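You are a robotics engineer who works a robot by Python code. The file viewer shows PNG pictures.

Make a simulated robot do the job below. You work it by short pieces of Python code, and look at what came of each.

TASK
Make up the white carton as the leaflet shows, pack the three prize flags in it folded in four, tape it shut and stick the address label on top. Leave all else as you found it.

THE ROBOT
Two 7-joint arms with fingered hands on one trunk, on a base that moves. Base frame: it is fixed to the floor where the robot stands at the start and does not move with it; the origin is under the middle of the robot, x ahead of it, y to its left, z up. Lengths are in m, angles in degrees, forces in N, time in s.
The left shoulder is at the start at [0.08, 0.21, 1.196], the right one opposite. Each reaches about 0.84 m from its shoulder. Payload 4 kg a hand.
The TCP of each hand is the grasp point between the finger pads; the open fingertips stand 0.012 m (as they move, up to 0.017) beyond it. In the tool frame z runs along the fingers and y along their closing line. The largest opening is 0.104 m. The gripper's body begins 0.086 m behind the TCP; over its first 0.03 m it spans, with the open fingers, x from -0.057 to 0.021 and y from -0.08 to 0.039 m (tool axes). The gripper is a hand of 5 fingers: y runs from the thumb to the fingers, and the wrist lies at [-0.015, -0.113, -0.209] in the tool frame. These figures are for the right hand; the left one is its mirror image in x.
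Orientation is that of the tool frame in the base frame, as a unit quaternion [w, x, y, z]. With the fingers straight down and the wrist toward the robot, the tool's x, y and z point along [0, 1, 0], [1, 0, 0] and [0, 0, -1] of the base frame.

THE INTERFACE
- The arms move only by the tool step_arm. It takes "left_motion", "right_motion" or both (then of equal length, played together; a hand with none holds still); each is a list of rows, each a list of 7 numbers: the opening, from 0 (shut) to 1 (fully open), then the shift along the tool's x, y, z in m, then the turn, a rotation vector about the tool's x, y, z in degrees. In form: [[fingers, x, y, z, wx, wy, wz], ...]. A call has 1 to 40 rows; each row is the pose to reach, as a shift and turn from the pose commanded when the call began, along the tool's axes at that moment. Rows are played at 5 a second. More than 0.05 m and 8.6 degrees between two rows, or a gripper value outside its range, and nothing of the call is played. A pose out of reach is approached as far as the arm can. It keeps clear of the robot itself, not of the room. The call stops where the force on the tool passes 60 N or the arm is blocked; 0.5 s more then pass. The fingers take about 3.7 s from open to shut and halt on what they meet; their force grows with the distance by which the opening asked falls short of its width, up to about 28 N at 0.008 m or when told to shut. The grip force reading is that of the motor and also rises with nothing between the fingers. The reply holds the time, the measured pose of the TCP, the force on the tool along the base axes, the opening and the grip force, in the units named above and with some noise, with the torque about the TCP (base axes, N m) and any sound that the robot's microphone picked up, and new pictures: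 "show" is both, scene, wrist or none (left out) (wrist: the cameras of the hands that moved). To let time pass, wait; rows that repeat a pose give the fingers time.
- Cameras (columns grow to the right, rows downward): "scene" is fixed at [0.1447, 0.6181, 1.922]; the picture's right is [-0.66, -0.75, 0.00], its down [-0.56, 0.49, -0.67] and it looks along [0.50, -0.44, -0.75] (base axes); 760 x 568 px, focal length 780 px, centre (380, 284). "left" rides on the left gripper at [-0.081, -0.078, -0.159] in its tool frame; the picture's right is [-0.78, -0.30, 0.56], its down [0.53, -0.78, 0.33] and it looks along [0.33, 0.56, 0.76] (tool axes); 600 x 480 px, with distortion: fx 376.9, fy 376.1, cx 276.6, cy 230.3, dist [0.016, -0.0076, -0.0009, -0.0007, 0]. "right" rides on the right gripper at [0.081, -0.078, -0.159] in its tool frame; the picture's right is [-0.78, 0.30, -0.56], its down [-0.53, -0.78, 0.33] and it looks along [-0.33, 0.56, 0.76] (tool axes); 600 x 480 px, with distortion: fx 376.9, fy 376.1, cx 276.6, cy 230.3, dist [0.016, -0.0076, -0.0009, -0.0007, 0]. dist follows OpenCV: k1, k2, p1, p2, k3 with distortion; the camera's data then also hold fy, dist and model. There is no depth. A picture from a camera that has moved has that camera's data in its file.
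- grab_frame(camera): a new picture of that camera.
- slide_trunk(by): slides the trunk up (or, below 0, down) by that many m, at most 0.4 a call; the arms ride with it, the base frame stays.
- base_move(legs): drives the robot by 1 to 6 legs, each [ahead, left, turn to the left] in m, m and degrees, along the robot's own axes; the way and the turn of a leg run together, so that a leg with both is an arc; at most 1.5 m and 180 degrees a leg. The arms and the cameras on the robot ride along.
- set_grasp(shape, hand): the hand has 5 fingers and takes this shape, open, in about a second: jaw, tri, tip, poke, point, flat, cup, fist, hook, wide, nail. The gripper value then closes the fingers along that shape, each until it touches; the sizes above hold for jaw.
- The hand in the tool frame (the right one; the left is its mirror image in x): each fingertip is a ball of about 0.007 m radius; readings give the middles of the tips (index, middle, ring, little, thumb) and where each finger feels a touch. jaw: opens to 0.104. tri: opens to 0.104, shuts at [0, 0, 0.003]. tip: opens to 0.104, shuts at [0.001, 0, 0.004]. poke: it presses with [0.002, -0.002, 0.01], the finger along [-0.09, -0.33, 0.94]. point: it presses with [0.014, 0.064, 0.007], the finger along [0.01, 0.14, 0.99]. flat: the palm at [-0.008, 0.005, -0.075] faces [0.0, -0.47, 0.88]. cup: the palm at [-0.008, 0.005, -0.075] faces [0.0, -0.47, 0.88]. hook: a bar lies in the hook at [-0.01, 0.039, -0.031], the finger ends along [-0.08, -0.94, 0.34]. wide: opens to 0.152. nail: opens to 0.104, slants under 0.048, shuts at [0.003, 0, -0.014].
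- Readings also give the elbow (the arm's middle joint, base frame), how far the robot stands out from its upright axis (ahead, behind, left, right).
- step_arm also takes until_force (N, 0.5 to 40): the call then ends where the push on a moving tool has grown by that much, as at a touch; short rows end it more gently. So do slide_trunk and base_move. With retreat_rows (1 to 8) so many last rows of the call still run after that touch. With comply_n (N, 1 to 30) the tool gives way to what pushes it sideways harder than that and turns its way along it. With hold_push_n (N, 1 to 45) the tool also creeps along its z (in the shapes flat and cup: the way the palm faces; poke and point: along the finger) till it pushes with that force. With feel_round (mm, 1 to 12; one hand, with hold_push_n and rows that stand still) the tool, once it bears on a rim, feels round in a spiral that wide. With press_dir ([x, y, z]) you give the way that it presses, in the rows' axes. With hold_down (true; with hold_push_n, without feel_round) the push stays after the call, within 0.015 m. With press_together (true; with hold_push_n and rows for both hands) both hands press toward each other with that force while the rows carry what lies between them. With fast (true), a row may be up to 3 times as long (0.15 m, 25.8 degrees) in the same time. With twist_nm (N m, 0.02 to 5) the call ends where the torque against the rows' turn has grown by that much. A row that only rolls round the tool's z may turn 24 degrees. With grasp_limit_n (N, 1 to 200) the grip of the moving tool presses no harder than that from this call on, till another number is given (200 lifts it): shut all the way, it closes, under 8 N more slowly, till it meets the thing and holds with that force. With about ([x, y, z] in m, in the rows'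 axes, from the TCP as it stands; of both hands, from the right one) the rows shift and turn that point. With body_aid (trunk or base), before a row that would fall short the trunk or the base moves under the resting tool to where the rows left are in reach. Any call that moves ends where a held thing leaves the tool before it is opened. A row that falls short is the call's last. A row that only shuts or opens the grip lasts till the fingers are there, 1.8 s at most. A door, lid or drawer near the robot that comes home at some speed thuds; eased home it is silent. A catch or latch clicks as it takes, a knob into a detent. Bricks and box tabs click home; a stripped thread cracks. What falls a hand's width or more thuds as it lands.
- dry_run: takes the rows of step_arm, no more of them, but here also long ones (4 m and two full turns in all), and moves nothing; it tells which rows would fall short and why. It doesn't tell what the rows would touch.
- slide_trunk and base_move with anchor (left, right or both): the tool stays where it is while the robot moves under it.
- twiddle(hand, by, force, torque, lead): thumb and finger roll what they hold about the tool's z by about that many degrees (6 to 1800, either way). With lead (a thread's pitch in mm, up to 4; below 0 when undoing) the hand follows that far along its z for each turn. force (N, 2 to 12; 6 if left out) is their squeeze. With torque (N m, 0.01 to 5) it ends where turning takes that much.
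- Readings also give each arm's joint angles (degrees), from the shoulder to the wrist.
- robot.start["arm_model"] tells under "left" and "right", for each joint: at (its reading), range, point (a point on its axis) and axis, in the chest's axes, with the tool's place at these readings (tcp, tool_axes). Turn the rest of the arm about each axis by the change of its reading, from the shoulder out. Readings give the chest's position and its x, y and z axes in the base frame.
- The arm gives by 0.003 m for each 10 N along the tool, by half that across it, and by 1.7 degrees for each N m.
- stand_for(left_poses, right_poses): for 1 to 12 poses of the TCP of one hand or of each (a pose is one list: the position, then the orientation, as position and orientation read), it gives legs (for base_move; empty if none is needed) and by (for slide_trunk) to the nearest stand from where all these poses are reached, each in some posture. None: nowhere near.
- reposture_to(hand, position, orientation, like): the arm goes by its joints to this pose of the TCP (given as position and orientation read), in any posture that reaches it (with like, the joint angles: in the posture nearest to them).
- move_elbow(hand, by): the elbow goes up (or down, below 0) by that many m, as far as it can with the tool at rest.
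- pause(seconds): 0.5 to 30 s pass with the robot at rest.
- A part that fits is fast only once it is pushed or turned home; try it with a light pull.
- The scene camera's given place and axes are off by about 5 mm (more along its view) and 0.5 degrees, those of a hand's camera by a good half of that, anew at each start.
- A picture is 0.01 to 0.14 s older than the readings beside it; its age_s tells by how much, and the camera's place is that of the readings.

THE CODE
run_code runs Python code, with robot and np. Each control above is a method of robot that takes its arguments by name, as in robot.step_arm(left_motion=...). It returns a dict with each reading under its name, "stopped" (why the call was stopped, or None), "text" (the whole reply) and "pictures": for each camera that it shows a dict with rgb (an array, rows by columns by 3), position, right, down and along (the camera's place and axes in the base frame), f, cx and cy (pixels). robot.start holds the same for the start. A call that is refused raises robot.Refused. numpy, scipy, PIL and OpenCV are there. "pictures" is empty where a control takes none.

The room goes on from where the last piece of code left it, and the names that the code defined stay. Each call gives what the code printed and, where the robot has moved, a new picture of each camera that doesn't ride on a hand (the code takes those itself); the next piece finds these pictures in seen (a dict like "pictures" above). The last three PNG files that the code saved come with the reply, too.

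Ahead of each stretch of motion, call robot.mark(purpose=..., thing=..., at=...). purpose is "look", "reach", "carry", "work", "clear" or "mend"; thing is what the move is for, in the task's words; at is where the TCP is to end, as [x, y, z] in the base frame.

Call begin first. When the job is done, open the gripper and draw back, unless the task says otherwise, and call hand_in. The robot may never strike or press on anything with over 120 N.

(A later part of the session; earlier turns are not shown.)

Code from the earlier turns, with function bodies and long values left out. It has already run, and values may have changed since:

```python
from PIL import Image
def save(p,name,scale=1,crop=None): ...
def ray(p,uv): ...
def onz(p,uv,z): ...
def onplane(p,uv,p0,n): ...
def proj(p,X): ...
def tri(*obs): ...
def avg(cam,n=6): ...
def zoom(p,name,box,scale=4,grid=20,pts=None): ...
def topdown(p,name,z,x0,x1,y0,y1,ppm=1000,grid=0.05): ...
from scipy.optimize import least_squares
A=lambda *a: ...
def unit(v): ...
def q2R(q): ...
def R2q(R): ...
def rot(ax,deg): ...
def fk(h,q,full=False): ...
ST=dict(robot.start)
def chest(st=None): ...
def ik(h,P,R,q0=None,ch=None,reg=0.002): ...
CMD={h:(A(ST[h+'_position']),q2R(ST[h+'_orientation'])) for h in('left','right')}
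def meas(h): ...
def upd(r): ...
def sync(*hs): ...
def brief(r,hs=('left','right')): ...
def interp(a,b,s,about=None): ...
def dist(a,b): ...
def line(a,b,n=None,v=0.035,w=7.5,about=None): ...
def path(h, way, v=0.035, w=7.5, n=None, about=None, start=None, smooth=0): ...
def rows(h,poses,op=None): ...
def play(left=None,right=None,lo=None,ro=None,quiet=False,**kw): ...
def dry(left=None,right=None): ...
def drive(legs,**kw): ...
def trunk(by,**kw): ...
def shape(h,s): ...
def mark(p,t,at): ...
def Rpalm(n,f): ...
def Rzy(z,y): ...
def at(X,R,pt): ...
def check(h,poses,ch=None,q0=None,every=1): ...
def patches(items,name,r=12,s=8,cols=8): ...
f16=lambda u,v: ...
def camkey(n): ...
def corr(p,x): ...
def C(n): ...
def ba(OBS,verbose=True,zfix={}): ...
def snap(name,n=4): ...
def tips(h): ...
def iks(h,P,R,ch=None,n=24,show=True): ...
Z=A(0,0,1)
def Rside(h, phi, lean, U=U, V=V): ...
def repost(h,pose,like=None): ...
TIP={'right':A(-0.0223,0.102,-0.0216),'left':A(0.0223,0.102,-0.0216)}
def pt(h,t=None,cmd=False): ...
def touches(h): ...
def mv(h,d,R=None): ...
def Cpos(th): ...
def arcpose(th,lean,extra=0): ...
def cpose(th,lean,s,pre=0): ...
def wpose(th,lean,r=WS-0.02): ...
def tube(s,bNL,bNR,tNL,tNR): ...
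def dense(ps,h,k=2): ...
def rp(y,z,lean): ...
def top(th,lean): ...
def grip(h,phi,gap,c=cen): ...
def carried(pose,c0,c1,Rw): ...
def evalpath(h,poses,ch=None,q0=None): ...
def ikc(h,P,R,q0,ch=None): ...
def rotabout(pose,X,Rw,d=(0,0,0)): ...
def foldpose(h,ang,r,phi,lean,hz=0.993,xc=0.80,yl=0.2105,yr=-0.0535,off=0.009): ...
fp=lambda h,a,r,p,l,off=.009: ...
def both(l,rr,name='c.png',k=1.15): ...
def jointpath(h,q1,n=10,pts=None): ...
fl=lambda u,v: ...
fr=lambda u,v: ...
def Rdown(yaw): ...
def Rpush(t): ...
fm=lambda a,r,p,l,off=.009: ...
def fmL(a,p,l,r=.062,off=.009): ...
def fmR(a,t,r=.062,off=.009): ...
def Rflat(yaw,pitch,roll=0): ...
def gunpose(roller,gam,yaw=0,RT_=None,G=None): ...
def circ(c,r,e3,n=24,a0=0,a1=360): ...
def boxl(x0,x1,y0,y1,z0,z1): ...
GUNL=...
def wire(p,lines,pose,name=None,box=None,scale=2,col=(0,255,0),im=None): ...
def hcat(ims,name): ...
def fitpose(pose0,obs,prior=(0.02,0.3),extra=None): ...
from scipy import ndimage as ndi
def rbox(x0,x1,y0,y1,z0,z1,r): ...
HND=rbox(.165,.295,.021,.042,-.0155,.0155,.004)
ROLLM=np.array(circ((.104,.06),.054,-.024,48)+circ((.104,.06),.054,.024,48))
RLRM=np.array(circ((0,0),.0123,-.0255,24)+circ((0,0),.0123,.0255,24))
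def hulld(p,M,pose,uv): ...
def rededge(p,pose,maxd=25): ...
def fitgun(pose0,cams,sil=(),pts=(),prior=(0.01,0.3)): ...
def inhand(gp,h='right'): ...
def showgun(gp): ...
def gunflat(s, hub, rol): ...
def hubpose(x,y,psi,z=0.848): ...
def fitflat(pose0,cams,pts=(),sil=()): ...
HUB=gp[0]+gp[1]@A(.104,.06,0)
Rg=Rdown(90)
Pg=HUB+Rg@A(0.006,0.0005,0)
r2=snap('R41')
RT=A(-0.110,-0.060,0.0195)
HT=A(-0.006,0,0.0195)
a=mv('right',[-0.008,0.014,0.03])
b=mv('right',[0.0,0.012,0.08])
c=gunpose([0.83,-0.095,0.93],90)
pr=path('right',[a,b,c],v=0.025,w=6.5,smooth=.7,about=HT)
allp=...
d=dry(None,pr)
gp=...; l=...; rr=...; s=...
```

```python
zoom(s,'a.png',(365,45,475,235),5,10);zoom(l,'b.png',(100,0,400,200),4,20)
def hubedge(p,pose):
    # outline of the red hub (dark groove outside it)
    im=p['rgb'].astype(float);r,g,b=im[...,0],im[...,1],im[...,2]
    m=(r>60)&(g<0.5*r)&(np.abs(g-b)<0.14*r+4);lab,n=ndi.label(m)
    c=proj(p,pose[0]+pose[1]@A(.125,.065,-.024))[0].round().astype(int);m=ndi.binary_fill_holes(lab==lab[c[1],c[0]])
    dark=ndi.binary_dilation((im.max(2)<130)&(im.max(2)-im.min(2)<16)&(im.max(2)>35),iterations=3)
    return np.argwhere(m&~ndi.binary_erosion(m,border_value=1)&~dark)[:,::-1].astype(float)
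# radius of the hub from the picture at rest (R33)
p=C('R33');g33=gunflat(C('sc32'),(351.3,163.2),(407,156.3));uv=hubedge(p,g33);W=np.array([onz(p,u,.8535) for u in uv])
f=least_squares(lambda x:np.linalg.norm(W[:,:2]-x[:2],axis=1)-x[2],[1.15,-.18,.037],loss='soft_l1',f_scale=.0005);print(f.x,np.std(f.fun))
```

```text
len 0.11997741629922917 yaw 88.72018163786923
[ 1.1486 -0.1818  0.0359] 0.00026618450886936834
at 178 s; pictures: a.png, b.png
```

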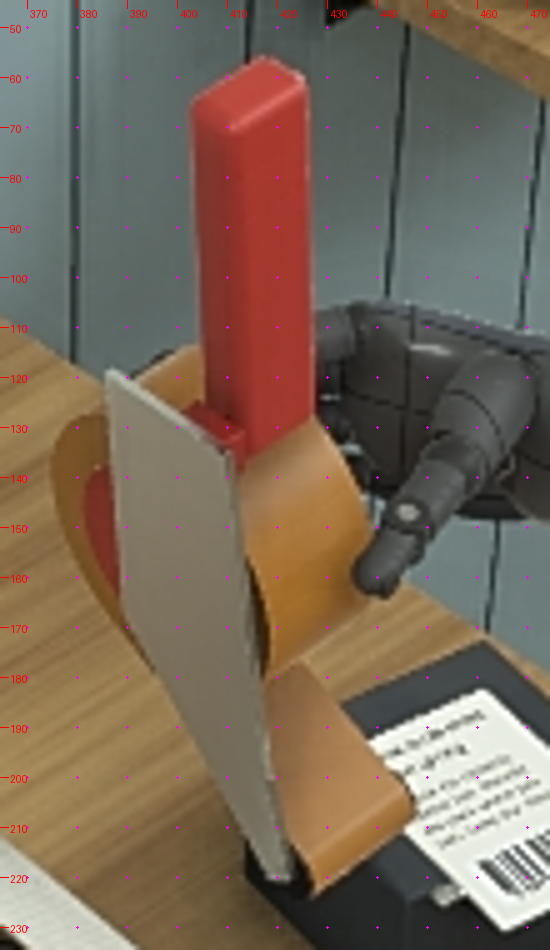

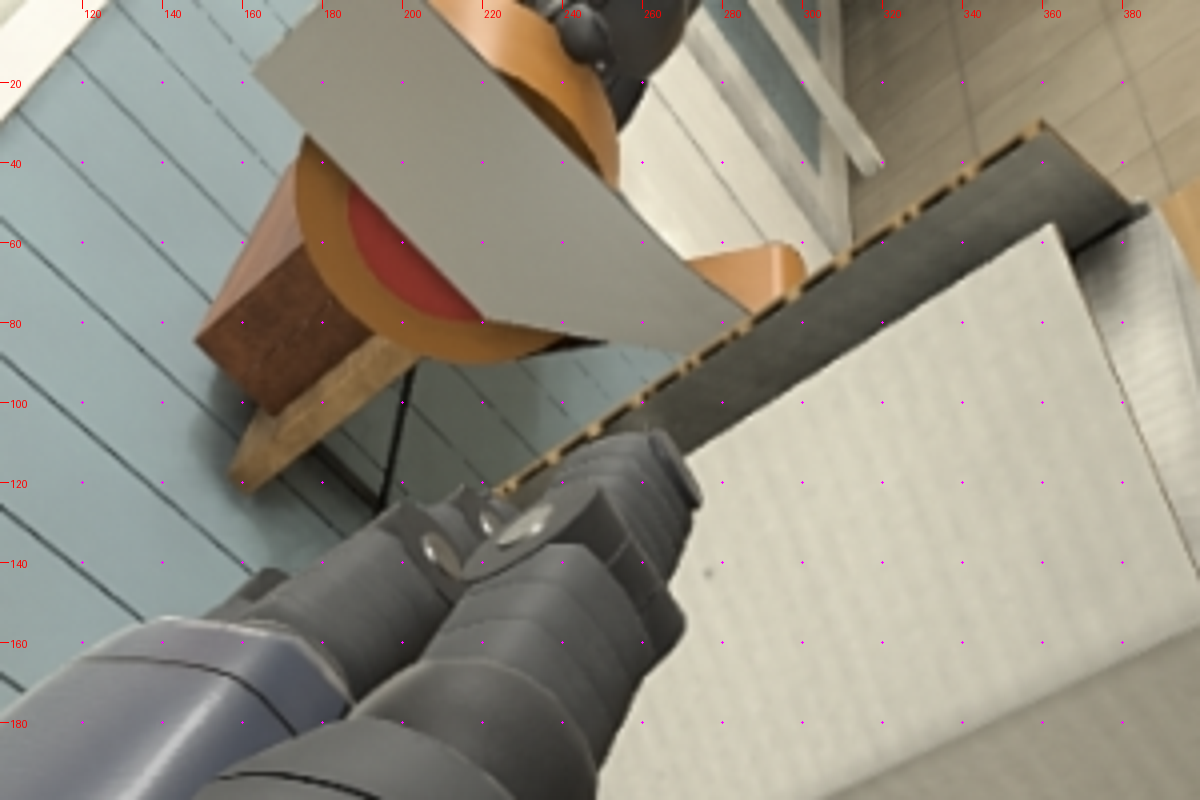

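```python
HUBM=np.array(circ((.104,.06),.0359,-.025,48))
def rededge(p,pose,maxd=25,seed=(.2,.031,0)):
    im=p['rgb'].astype(float);r,g,b=im[...,0],im[...,1],im[...,2]
    m=(r>60)&(g<0.5*r)&(np.abs(g-b)<0.14*r+4)
    lab,n=ndi.label(m);cen=proj(p,pose[0]+pose[1]@A(seed))[0]
    if n==0: return np.zeros((0,2))
    ds=ndi.distance_transform_edt(~m,return_indices=True)[1];ci=np.clip(cen[::-1].round().astype(int),0,A(m.shape).astype(int)-1)
    m=ndi.binary_fill_holes(lab==lab[ds[0][ci[0],ci[1]],ds[1][ci[0],ci[1]]])
    dark=ndi.binary_dilation((im.max(2)<120)&(im.max(2)-im.min(2)<14),iterations=2)
    e=m&~ndi.binary_erosion(m,border_value=1)&~dark
    uv=np.argwhere(e)[:,::-1].astype(float)
    neck=proj(p,pose[0]+pose[1]@A(.17,.031,0.015))[0];sc_=np.linalg.norm(proj(p,pose[0]+pose[1]@A(.195,.031,0.015))[0]-neck)
    uv=uv[np.linalg.norm(uv-neck,axis=1)>sc_]
    return uv[np.abs(hulld(p,HND,pose,uv))<maxd] if len(uv) else uv
def fitgun2(g0,rr,others=(),sil=(),pts=()):
    he=hubedge(rr,g0)[::6];he=he[np.abs(hulld(rr,HUBM,g0,he))<12]
    return fitgun(g0,[rr]+list(others),sil=[(rr,HUBM,he)]+list(sil),pts=pts)
g1=fitgun2(gp,rr);showgun(g1)
gp=fitgun2(gp,rr,[s],sil=[(s,RLRM,[(447,208),(427.5,223.5),(436,216.7),(414,217),(420,223)]),(l,ROLLM,[(173,45),(195,84),(225,90),(254,45)])],pts=[(l,(162,17.5),(.179,.073,.0275))]);showgun(gp)
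hcat([wire(s,GUNL,gp,None,(350,45,480,240),3),wire(rr,GUNL,gp,None,(0,150,450,480),1.5),wire(l,GUNL,gp,None,(140,0,330,120),2.5)],'a.png')
```

```text
n [238] rms 2.53
roller [ 0.8441 -0.0844  0.9801] in tool [-0.1189 -0.046   0.0304] rotvec [-12.2 -10.3  -1.4] TCP in gun [ 0.1114  0.0564 -0.0401]
n [238, 119] rms 3.43
roller [ 0.8388 -0.0787  0.9871] in tool [-0.112  -0.0514  0.0361] rotvec [-10.7  -0.2  -1.6] TCP in gun [ 0.1103  0.0604 -0.0262]
at 178 s; pictures: a.png
```

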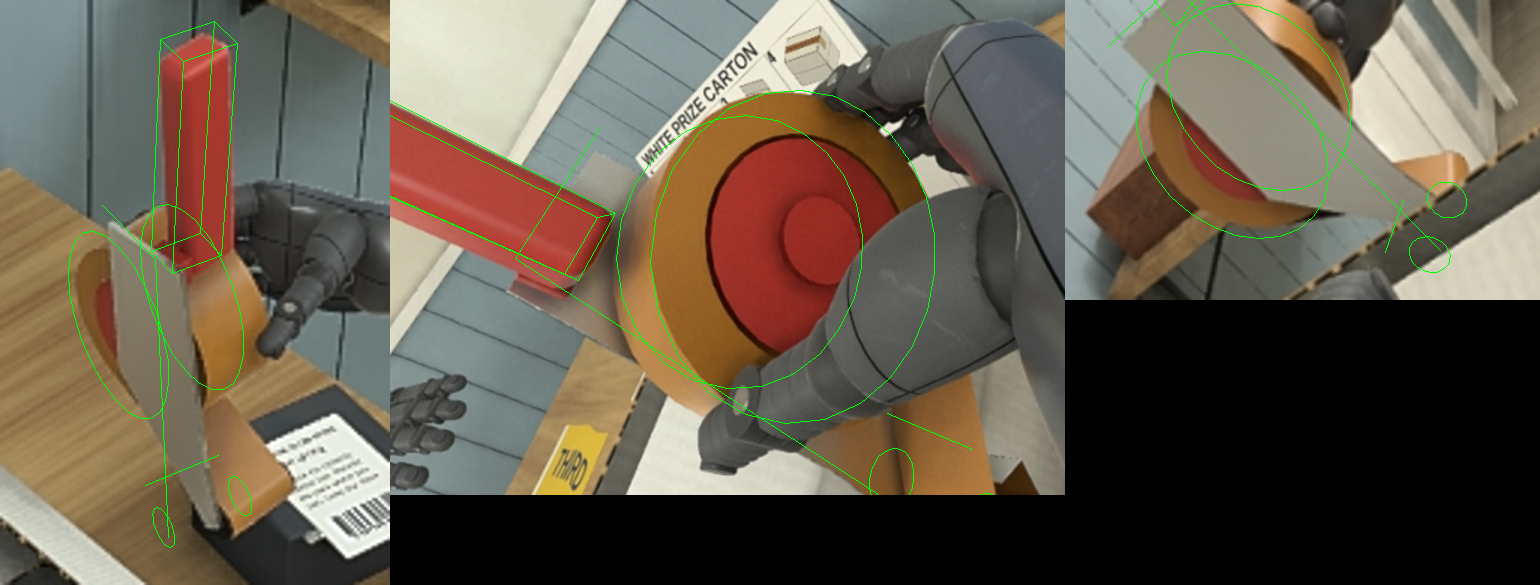

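```python
r40=C('R40')
ims=[]
for p in(r40,rr):
    zoom(p,'t.png',(50,200,450,480),1.8,20);ims.append(Image.open('t.png').copy())
hcat(ims,'a.png')
F40={'a':(133.5,239),'b':(72.3,332),'blade1':(407,450),'blade2':(395.5,465.5),'knob':(288,307.5)}
F42={'a':(135,252),'b':(80,343),'blade1':(421,455),'blade2':(409,470),'knob':(288,310)}
patches([(k,r40,v) for k,v in F40.items()]+[(k,rr,v) for k,v in F42.items()],'b.png',r=14,s=8,cols=5)
```

```text
at 178 s; pictures: t.png, a.png, b.png
```

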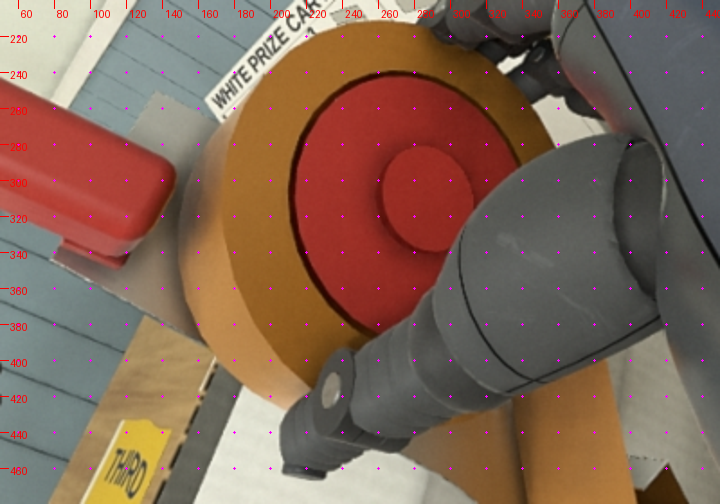

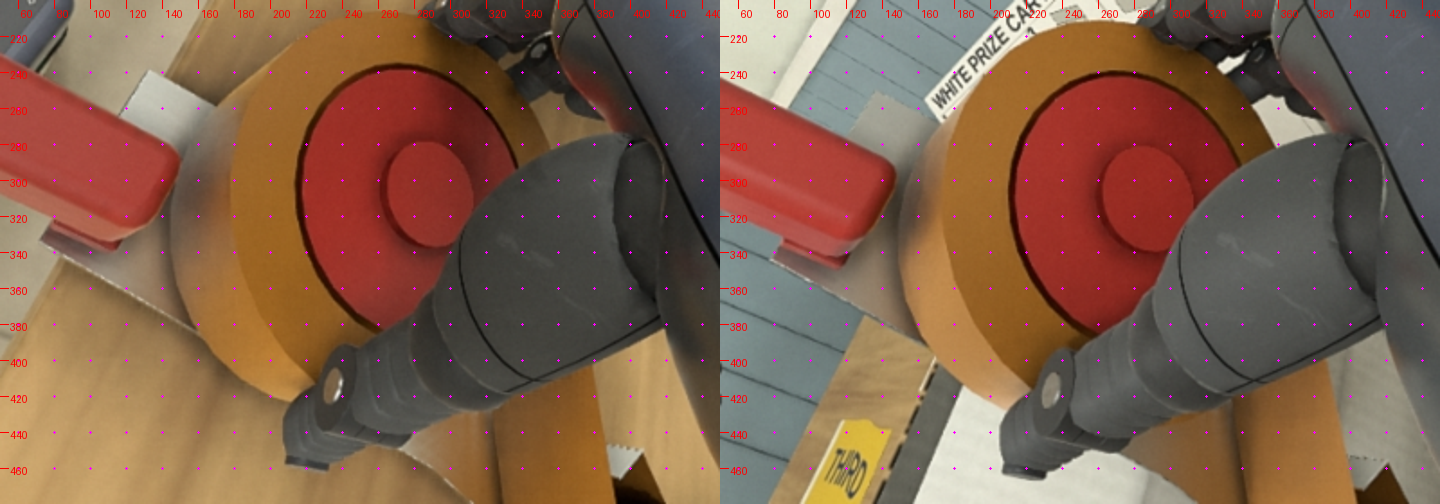

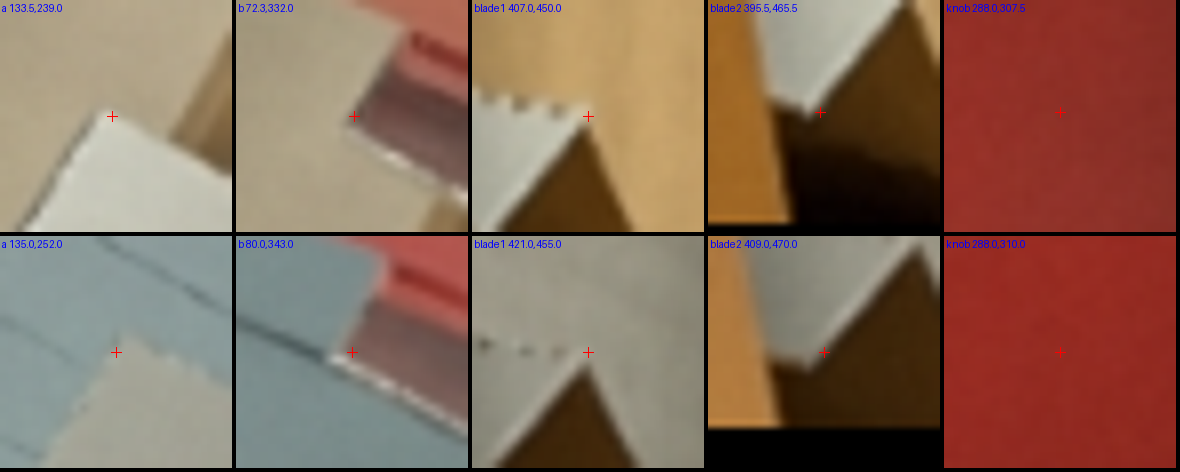

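```python
F40={'a':(132.4,238.4),'b':(71.2,332.7),'blade1':(406.8,450.7),'blade2':(394,466.3),'knob':(288.3,307.5),'hubL':(213.8,305)}
F42={'a':(136,250.3),'b':(77.3,343.7),'blade1':(420.7,456.6),'blade2':(407,472.4),'knob':(286.8,310)}
hz={'a':.8025,'b':.8025,'blade1':.8525,'blade2':.8525}
def hubcen(p,pose):
    uv=hubedge(p,pose);W=np.array([onz(p,u,.8535) for u in uv])
    f=least_squares(lambda x:np.linalg.norm(W[:,:2]-x[:2],axis=1)-0.0359,(pose[0]+pose[1]@A(.104,.06,0))[:2],loss='cauchy',f_scale=.0004);return f.x
grest=(A(0.8011,-0.1839,0.8285),Rdown(89.4));hc=hubcen(r40,grest);print(hc)
grest=(A(hc[0],hc[1],.8285)-grest[1]@A(.104,.06,0),grest[1])
GM={k:grest[1].T@(onz(r40,F40[k],z)-grest[0]) for k,z in hz.items()}
o,dd=ray(r40,F40['knob']);t=((hc-o[:2])@dd[:2])/(dd[:2]@dd[:2]);kn=o+t*dd;GM['knob']=grest[1].T@(kn-grest[0]);print(GM)
def pnp(rr,F,g0,extra=()):
    return fitpose(g0,[(rr,F[k],GM[k]) for k in F if k in GM]+list(extra),prior=(0.01,0.2))
P,R=meas('right');g1=pnp(rr,F42,(P+R@RT,R));showgun(g1)
gp=pnp(rr,F42,(P+R@RT,R),[(s,(386,119),GM['a']+A(0,0,.002)),(s,(410.3,135),GM['b']+A(0,0,.002)),(l,(162,17.5),GM['a']+A(0,0,.003))]);showgun(gp)
hcat([wire(s,GUNL,gp,None,(350,45,480,240),3),wire(rr,GUNL,gp,None,(0,150,450,480),1.5),wire(l,GUNL,gp,None,(140,0,330,120),2.5)],'a.png')
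```

```text
[ 0.6946 -0.1242]
{'a': array([0.1785, 0.0726, 0.026 ]), 'b': array([0.1778, 0.0177, 0.026 ]), 'blade1': array([ 0.0078,  0.028 , -0.024 ]), 'blade2': array([ 0.0158,  0.0183, -0.024 ]), 'knob': array([ 0.1039,  0.0599, -0.0279])}
res [-0.2  0.2 -0.  -0.4  0.1 -0.3 -0.   0.1  0.1  0.4]
roller [ 0.8273 -0.1053  0.9908] in tool [-0.1083 -0.0629  0.0095] rotvec [ 0.6 -5.4  0.7] TCP in gun [ 0.1077  0.0614 -0.0203]
res [-0.2  0.5 -0.1 -0.2  0.  -0.3  0.1  0.1  0.3  0.4 -0.4 -0.8 -0.9 -0.9  0.3  0. ]
roller [ 0.8272 -0.1052  0.9907] in tool [-0.1084 -0.063   0.0096] rotvec [ 0.9 -5.2  0.8] TCP in gun [ 0.1078  0.0613 -0.0204]
at 178 s; pictures: a.png
```

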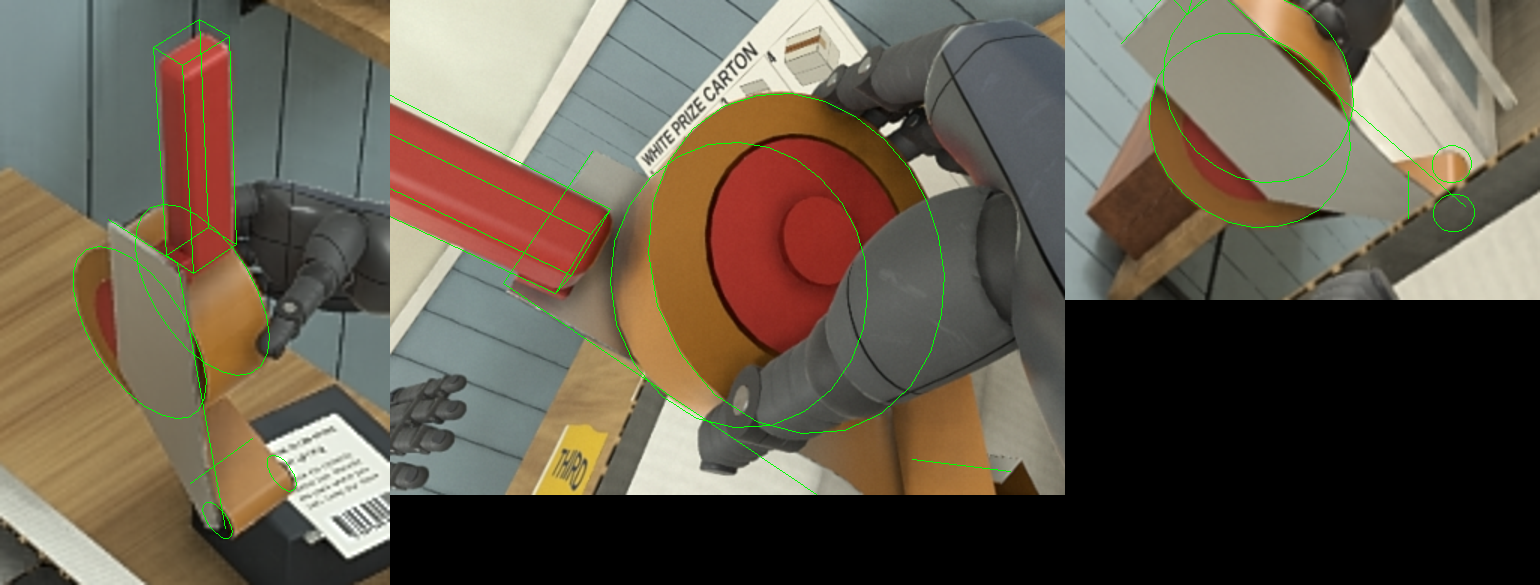

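```python
RT,GG=inhand(gp)
SEAM=lambda x: 0.0855+(x-0.6946)*(-0.0177-0.0)  # y of the seam
Rh=Rflat(-78,5)
pl=path('left',[at([0.785,0.06,1.085],Rh,TIP['left']),at([0.785,0.045,1.055],Rh,TIP['left']),at([0.785,0.047,1.012],Rh,TIP['left'])],v=0.02,smooth=.8,about=TIP['left'])
d=dry(pl,None)
if 'every row' in d['text']:
    mark('work','white carton',pl[-1][0])
    r=play(pl,None)
    r=play(line(CMD['left'],at([0.785,0.047,0.9985],Rh,TIP['left']),3),None)
    print(touches('left'))
    s=snap('sc43');rr=snap('R43');zoom(s,'a.png',(230,160,480,430),3.5)
```

```text
every row is in reach
left fingertips at the last pose, as now bent (base frame): [[0.751, 0.046, 1.013], [0.775, 0.041, 1.013], [0.794, 0.054, 1.014], [0.811, 0.083, 1.018], [0.713, 0.085, 1.019]]
t 181.8 stopped: None
  l P [0.7453 0.1253 0.9568] err [-0.1 -0.6  4.6] 0.9deg F [0.2, -1.4, 6.2] T [-0.23, -0.07, -0.28] open 0.096 gf 0.1 q [63, 43, -86, 91, 96, -60, -65]
  | left_touch: [-, -, [0.0327, 0.0946, -0.0212], [0.0548, 0.0715, -0.035], [-0.0439, 0.0563, -0.0421]]
  | right_touch: [[0.0063, 0.051, -0.0037], [-0.0121, 0.0513, 0.0055], [-0.0263, 0.0467, 0.0014], -, [-0.0003, -0.0537, -0.0051]]
  | left joints allow a turn about the tool's z of: [140.0, -190.0]
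  | stops so far: 1, the hardest at 62 N
t 182.9 stopped: None
  l P [0.7461 0.1247 0.9437] err [ 0.7 -1.2  5. ] 1.3deg F [1.5, -1.4, 7.6] T [-0.39, 0.04, -0.39] open 0.0 gf 0.0 q [63, 42, -86, 90, 96, -59, -68]
  | left_touch: [[-0.012, 0.0932, -0.0196], [0.0113, 0.1029, -0.014], [0.033, 0.0951, -0.02], [0.0555, 0.0724, -0.0308], [-0.0444, 0.0552, -0.0388]]
  | right_touch: [[0.0059, 0.0512, -0.0041], [-0.0118, 0.051, 0.0046], [-0.0251, 0.0469, 0.0011], -, [0.0005, -0.0556, -0.005]]
  | left joints allow a turn about the tool's z of: [140.0, -170.0]
  | stops so far: 1, the hardest at 62 N
[[0.7503, 0.047, 0.9999], [0.7754, 0.041, 0.9989], [0.7946, 0.0549, 1.0013], [0.8113, 0.0842, 1.0019], [0.7096, 0.0817, 1.0015]]
at 183 s; pictures: scene, a.png
```

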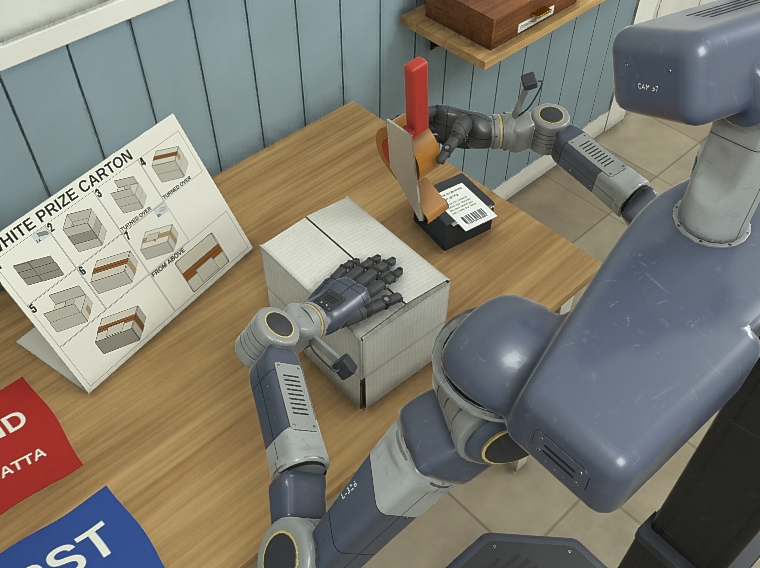

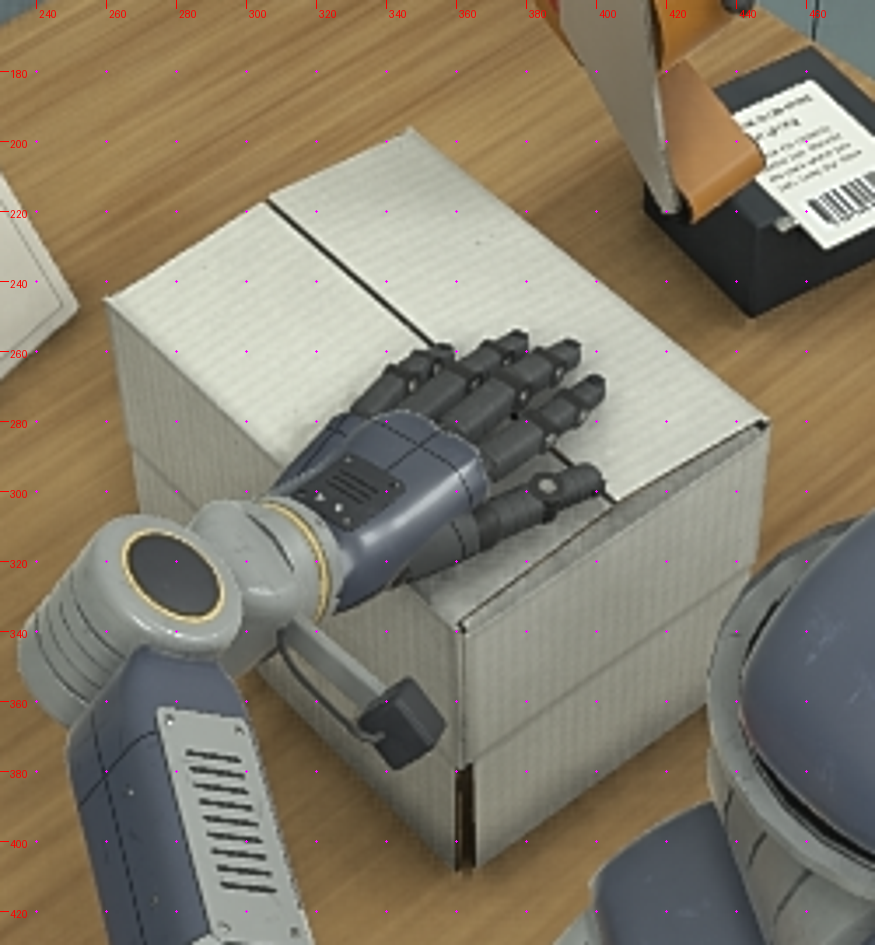

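```python
r=play(line(CMD['left'],at([0.785,0.047,0.9905],Rh,TIP['left']),2),None)
print(touches('left'))
s=snap('sc44')
GP_=lambda roller,gam,yaw=0: gunpose(roller,gam,yaw,RT,GG)
pr=path('right',[GP_([0.97,-0.07,1.0],93),GP_([1.0,0.02,0.98],96),GP_([0.99,0.077,0.945],96)],v=0.025,smooth=1,about=RT)
d=dry(None,pr)
zoom(s,'a.png',(250,180,470,420),4,10)
```

```text
t 183.9 stopped: None
  l P [0.7458 0.1243 0.9366] err [ 0.4 -1.6  5.9] 1.6deg F [0.8, -0.5, 9.5] T [-0.25, -0.16, -0.27] open 0.0 gf 0.1 q [63, 41, -86, 89, 96, -59, -70]
  | left_touch: [[-0.0116, 0.0941, -0.0204], [0.0113, 0.1036, -0.0153], [0.033, 0.0948, -0.0187], [0.0551, 0.0739, -0.0326], [-0.0408, 0.0539, -0.0428]]
  | right_touch: [[0.0053, 0.0512, -0.0043], [-0.0122, 0.0513, 0.0049], [-0.0259, 0.047, 0.0009], -, [0.0005, -0.0546, -0.0053]]
  | left joints allow a turn about the tool's z of: [140.0, -170.0]
  | stops so far: 1, the hardest at 62 N
[[0.7503, 0.0464, 0.9942], [0.775, 0.0407, 0.9936], [0.7942, 0.0545, 0.9932], [0.8106, 0.0834, 0.9973], [0.7121, 0.085, 0.9976]]
right hand would fall short: row 8, 9, 10, 11, 12, 13 (row 8: joint 4 at its end (1 is at the shoulder); short by 0.009 m and 0.0 degrees; the last pose is in reach with the trunk moved by -0.1 m; with body_aid the robot looks for a place from which the rows are in reach)
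right fingertips at the last pose, as now bent (base frame): [[1.119, 0.059, 1.048], [1.116, 0.062, 1.031], [1.11, 0.06, 1.015], [1.11, 0.043, 0.999], [1.0, 0.059, 1.053]]
at 184 s; pictures: scene, a.png
```

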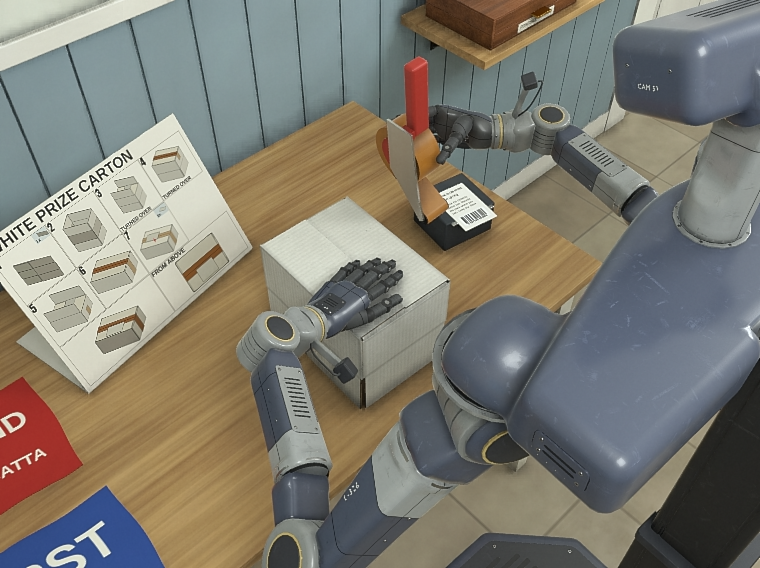

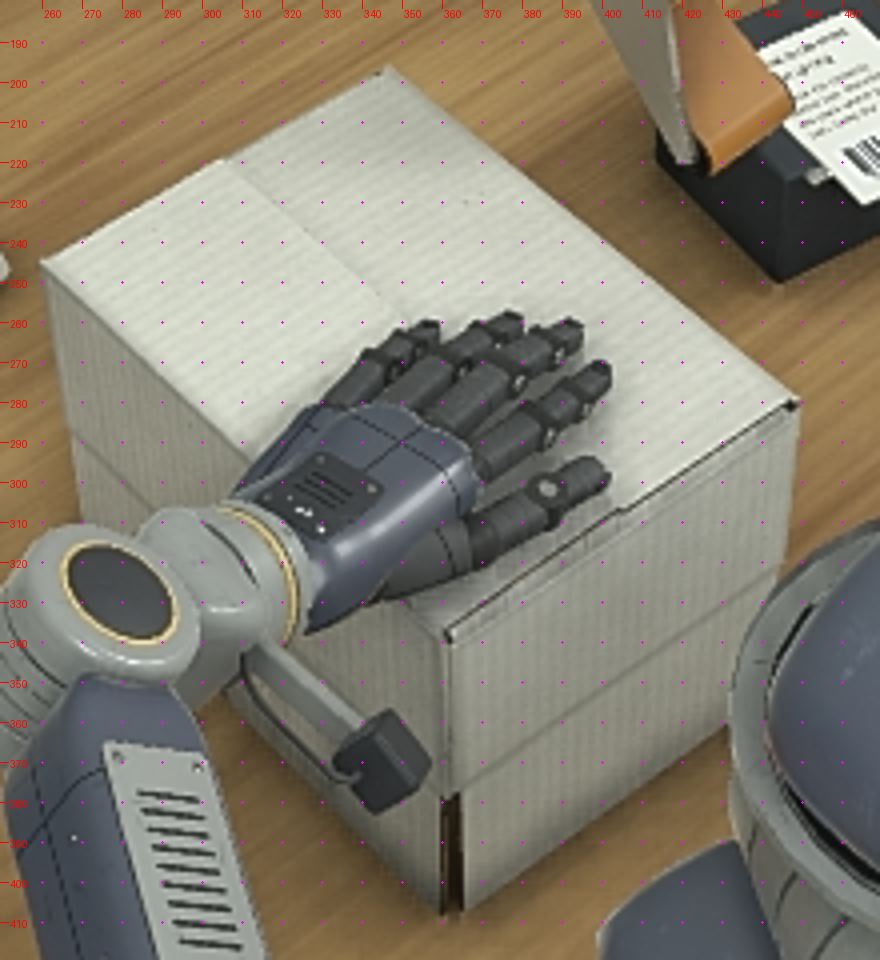

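```python
def boxtop(s,z,**kw):
    for k,uv in kw.items(): print(k,onz(s,uv,z).round(4))
mark('carry','tape gun',[1.05,0.06,1.05])
keep=CMD['left']
r=drive([[0.06,0,0]],anchor='left')
print(touches('left'))
s=snap('sc45');zoom(s,'a.png',(250,180,470,420),4,10)
boxtop(C('sc44'),.995,FL=(259.5,244.5),FR=(346.5,195.7),NR=(449.5,279.5),NL=(361,338.5),sF=(305,219.5),sN=(405,307))
```

```text
t 186.4 stopped: None
  l P [0.7455 0.1237 0.9378] err [0. 0. 0.] 0.0deg F [0.1, -2.2, 11.1] T [-0.49, -0.4, -0.16] open 0.0 gf 0.2 q [81, 37, -100, 101, 91, -59, -68]
  r P [ 0.9493 -0.1158  1.1   ] err [0. 0. 0.] 0.0deg F [-0.6, -6.7, 0.3] T [-0.96, 0.33, 0.54] open 0.1012 gf 27.9 q [51, 39, -51, 68, 116, -58, 5]
  | left_touch: [[-0.0126, 0.0922, -0.0182], [0.0102, 0.1047, -0.0124], [0.0325, 0.0932, -0.0167], -, [-0.0405, 0.0539, -0.0408]]
  | right_touch: [[0.006, 0.051, -0.0035], [-0.011, 0.0512, 0.0055], [-0.0264, 0.0473, 0.0017], -, [0.0001, -0.0549, -0.0056]]
  | stops so far: 1, the hardest at 62 N
[0.3571, 0.05, -0.0] [0.3603, 0.0505, 1.2847]
[[0.749, 0.0468, 0.9932], [0.7742, 0.0382, 0.9934], [0.7934, 0.0549, 0.9926], None, [0.7122, 0.0841, 0.9973]]
FL [0.9524 0.1716 0.995 ]
FR [ 0.9501 -0.0131  0.995 ]
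NR [ 0.6905 -0.0107  0.995 ]
NL [0.6932 0.1715 0.995 ]
sF [0.9502 0.0786 0.995 ]
sN [0.6951 0.0809 0.995 ]
at 186 s; pictures: scene, a.png
```

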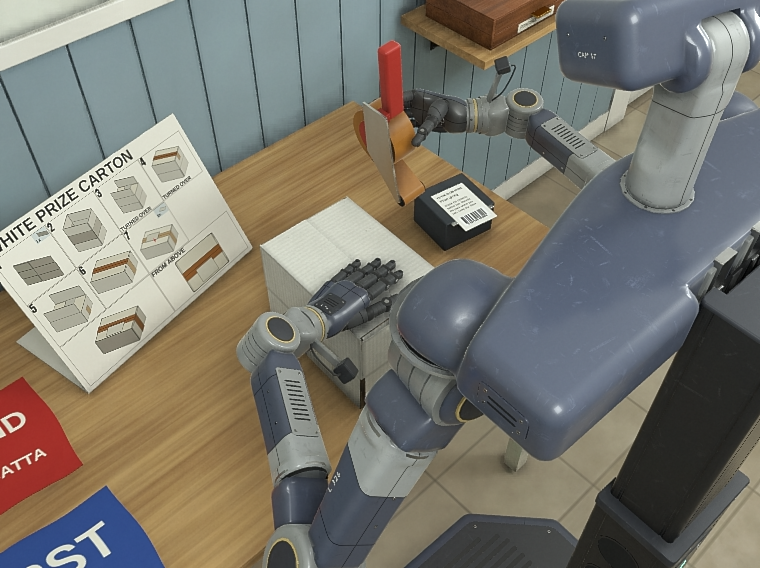

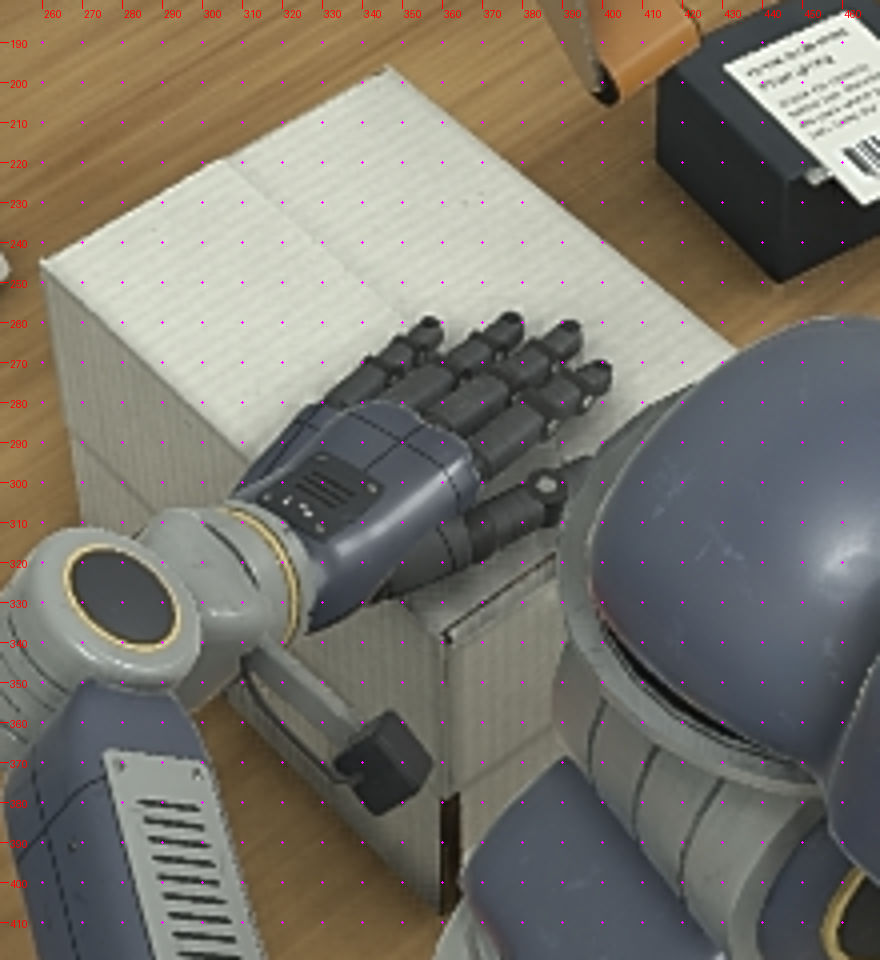

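```python
YS=0.079
pr=path('right',[GP_([0.985,-0.06,0.99],93),GP_([0.995,0.03,0.97],96),GP_([0.98,YS,0.943],96)],v=0.025,smooth=1,about=RT)
d=dry(None,pr)
if 'every row' in d['text']:
    mark('carry','tape',pr[-1][0])
    r=play(None,pr)
    rr=snap('R46');s=snap('sc46');P,R=meas('right');gp=(P+R@RT,R@GG)
    hcat([wire(s,GUNL,gp,None,(220,70,400,270),3.2),wire(rr,GUNL,gp,None,None,1.3)],'a.png')
```

```text
every row is in reach
right fingertips at the last pose, as now bent (base frame): [[1.11, 0.061, 1.044], [1.106, 0.065, 1.028], [1.101, 0.063, 1.012], [1.101, 0.046, 0.995], [0.991, 0.062, 1.049]]
t 189.8 stopped: None
  r P [1.0527 0.0599 1.044 ] err [0.5 1.3 0.2] 0.1deg F [-1.1, -8.5, -0.3] T [-0.97, 0.25, 0.68] open 0.1012 gf 27.9 q [10, 47, -38, 35, 133, -42, -12]
  | left_touch: [[-0.0114, 0.0931, -0.0197], -, [0.0335, 0.0949, -0.0189], -, [-0.0396, 0.0544, -0.041]]
  | right_touch: [[0.0057, 0.0512, -0.0037], [-0.0121, 0.0507, 0.0051], [-0.026, 0.0464, 0.0007], -, [0.0005, -0.0552, -0.0049]]
  | right joints allow a turn about the tool's z of: [70.0, -20.0]
  | stops so far: 1, the hardest at 62 N
at 190 s; pictures: scene, a.png
```

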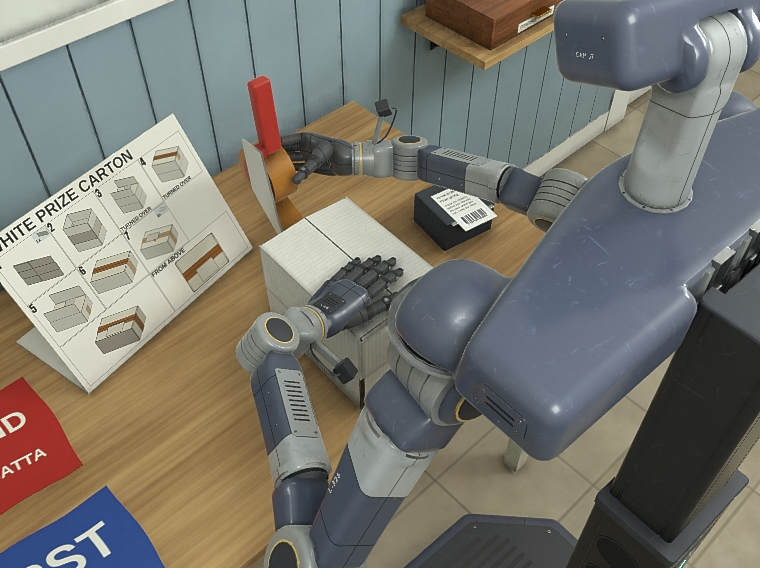

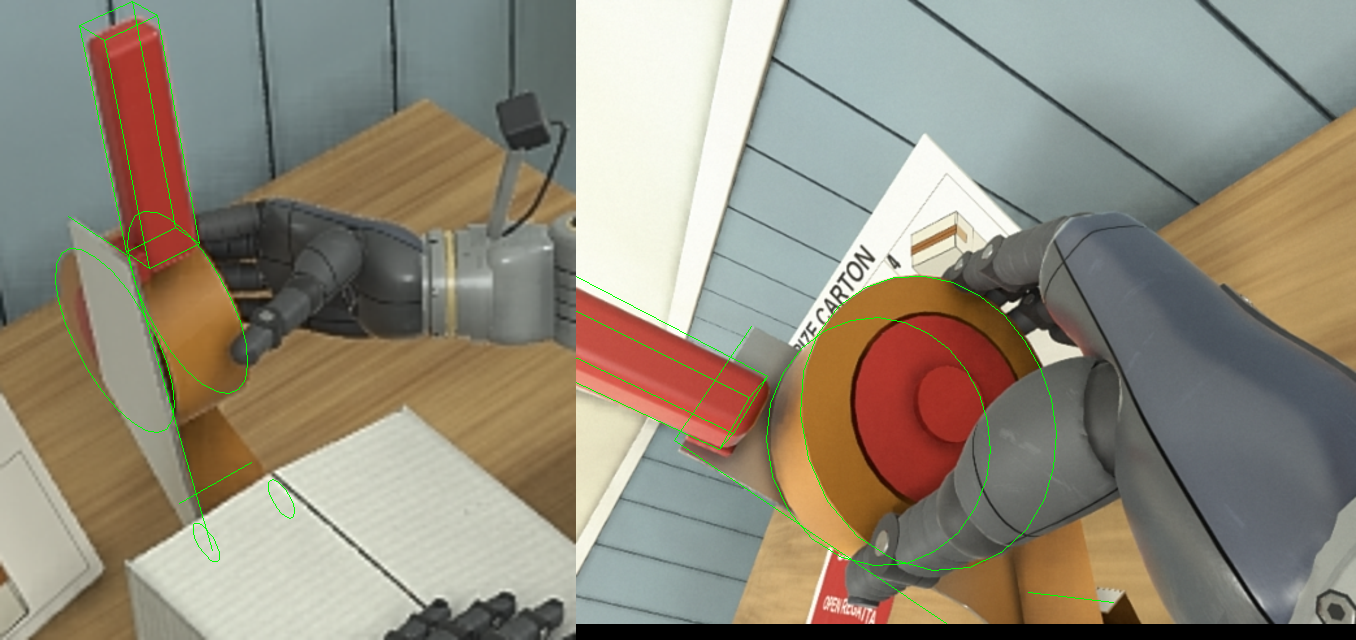

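```python
def roller(): 
    P,R=meas('right');return P+R@RT
b=GP_([0.954,YS,0.943],96);mark('work','tape',b[0])
r=play(None,line(CMD['right'],b,9),until_force=6)
print(roller(),ST['left_ft_force'])
rr=snap('R47');s=snap('sc47');P,R=meas('right');gp=(P+R@RT,R@GG)
hcat([wire(s,GUNL,gp,None,(220,70,400,270),3.2),wire(rr,GUNL,gp,None,None,1.3)],'a.png')
```

```text
t 192.2 stopped: stopped in row 9 (right hand): the force on the tool changed by as much as was asked; the commanded pose now lies on the row's line, as far along as the tool got
  r P [1.0327 0.0588 1.0457] err [6.5 0.2 1.9] 0.8deg F [2.9, -7.7, -0.8] T [-0.94, 0.05, 0.6] open 0.1018 gf 28.2 q [14, 42, -40, 44, 130, -40, -10]
  | left_touch: [-, -, [0.0331, 0.0942, -0.0178], [0.0544, 0.0741, -0.0306], [-0.0383, 0.0563, -0.0417]]
  | right_touch: [[0.0056, 0.0513, -0.004], [-0.0107, 0.0522, 0.0054], [-0.026, 0.0482, 0.001], -, [-0.001, -0.0534, -0.0058]]
  | right joints allow a turn about the tool's z of: [90.0, -30.0]
  | stops so far: 1, the hardest at 62 N
  | stopped in row 9 (right hand): the force on the tool changed by as much as was asked; the commanded pose now lies on the row's line, as far along as the tool got
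[0.9619 0.0799 0.944 ] [-1.4, -1.9, 4.3]
at 192 s; pictures: scene, a.png
```

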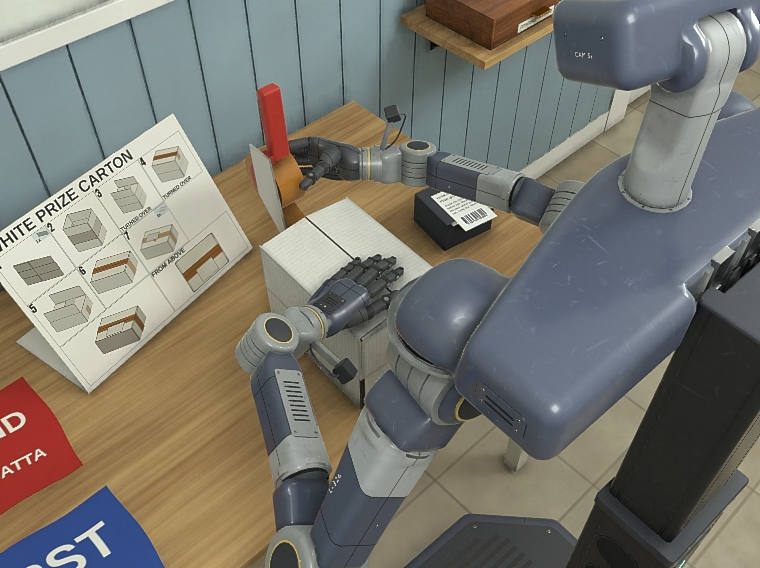

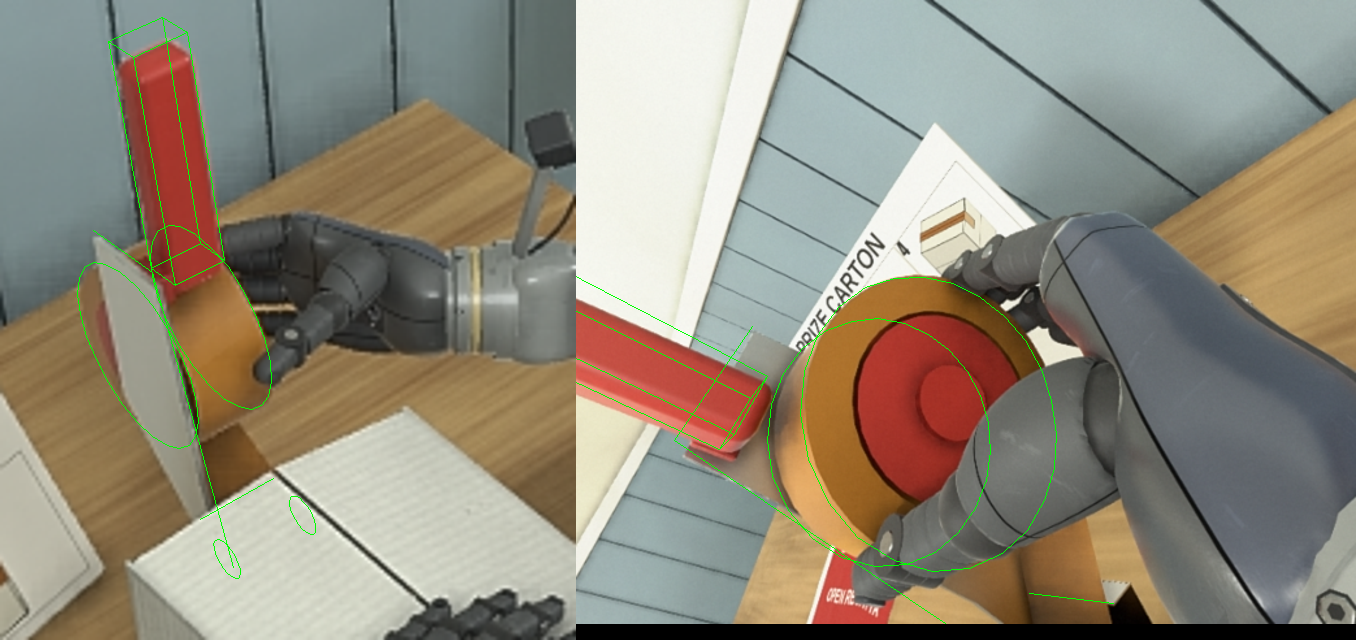

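```python
mark('work','tape',GP_([0.92,YS,1.003],88)[0])
r=play([mv('left',[0,0,-.004]),mv('left',[0,0,-.007])],[GP_([0.959,YS,0.944],96),GP_([0.958,YS,0.944],96)])
print(touches('left'))
pr=[GP_([0.958,YS,z],96) for z in(0.952,0.961,0.970,0.979,0.987,0.993)]+[GP_([0.9565,YS,0.999],95),GP_([0.952,YS,1.003],94),GP_([0.944,YS,1.0035],92),GP_([0.934,YS,1.0035],90),GP_([0.922,YS,1.0035],87)]
r=play(None,pr)
print(roller(),ST['left_ft_force'])
rr=snap('R48');s=snap('sc48');P,R=meas('right');gp=(P+R@RT,R@GG)
hcat([wire(s,[],gp,None,(220,70,400,270),3.2),wire(rr,GUNL,gp,None,None,1.3)],'a.png')
```

```text
t 193.1 stopped: None
  l P [0.7447 0.1211 0.9366] err [-0.8 -2.6  5.8] 1.7deg F [-3.0, -2.3, 6.4] T [-0.14, -0.25, 0.02] open 0.0 gf 0.1 q [82, 36, -100, 100, 93, -60, -70]
  r P [1.0309 0.0586 1.0449] err [0.7 0.  0.1] 0.2deg F [7.0, -7.0, -0.9] T [-0.73, -0.27, 0.77] open 0.1041 gf 27.7 q [15, 42, -41, 45, 129, -40, -8]
  | left_touch: [-, [0.0117, 0.1042, -0.0147], [0.0329, 0.095, -0.0205], -, [-0.0386, 0.0557, -0.0422]]
  | right_touch: [[0.0059, 0.0503, -0.0041], [-0.0109, 0.052, 0.0046], [-0.0261, 0.0473, 0.0012], -, [-0.0008, -0.0541, -0.0058]]
  | left joints allow a turn about the tool's z of: [160.0, -200.0]
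  | right joints allow a turn about the tool's z of: [90.0, -30.0]
  | stops so far: 1, the hardest at 62 N
[None, [0.7737, 0.0388, 0.9966], [0.7922, 0.0538, 0.9978], None, [0.7129, 0.0828, 0.999]]
t 195.8 stopped: None
  r P [0.9787 0.0581 1.1166] err [ 1.1 -0.5  2.2] 0.2deg F [7.6, -8.0, 2.8] T [-0.78, -0.34, 0.73] open 0.0995 gf 27.8 q [26, 36, -47, 69, 120, -34, -1]
  | left_touch: [[-0.0122, 0.0947, -0.02], [0.0111, 0.1037, -0.0149], [0.0326, 0.095, -0.0186], [0.0554, 0.0725, -0.032], [-0.0379, 0.0539, -0.0424]]
  | right_touch: [[0.0066, 0.0527, -0.0053], [-0.011, 0.0524, 0.0053], [-0.0263, 0.0466, 0.0007], -, [0.0012, -0.0542, -0.0049]]
  | right joints allow a turn about the tool's z of: [130.0, -70.0]
  | heard: rip, rip
  | stops so far: 1, the hardest at 62 N
[0.9233 0.0787 1.0056] [-3.1, -2.3, 6.1]
at 196 s; pictures: scene, a.png
```

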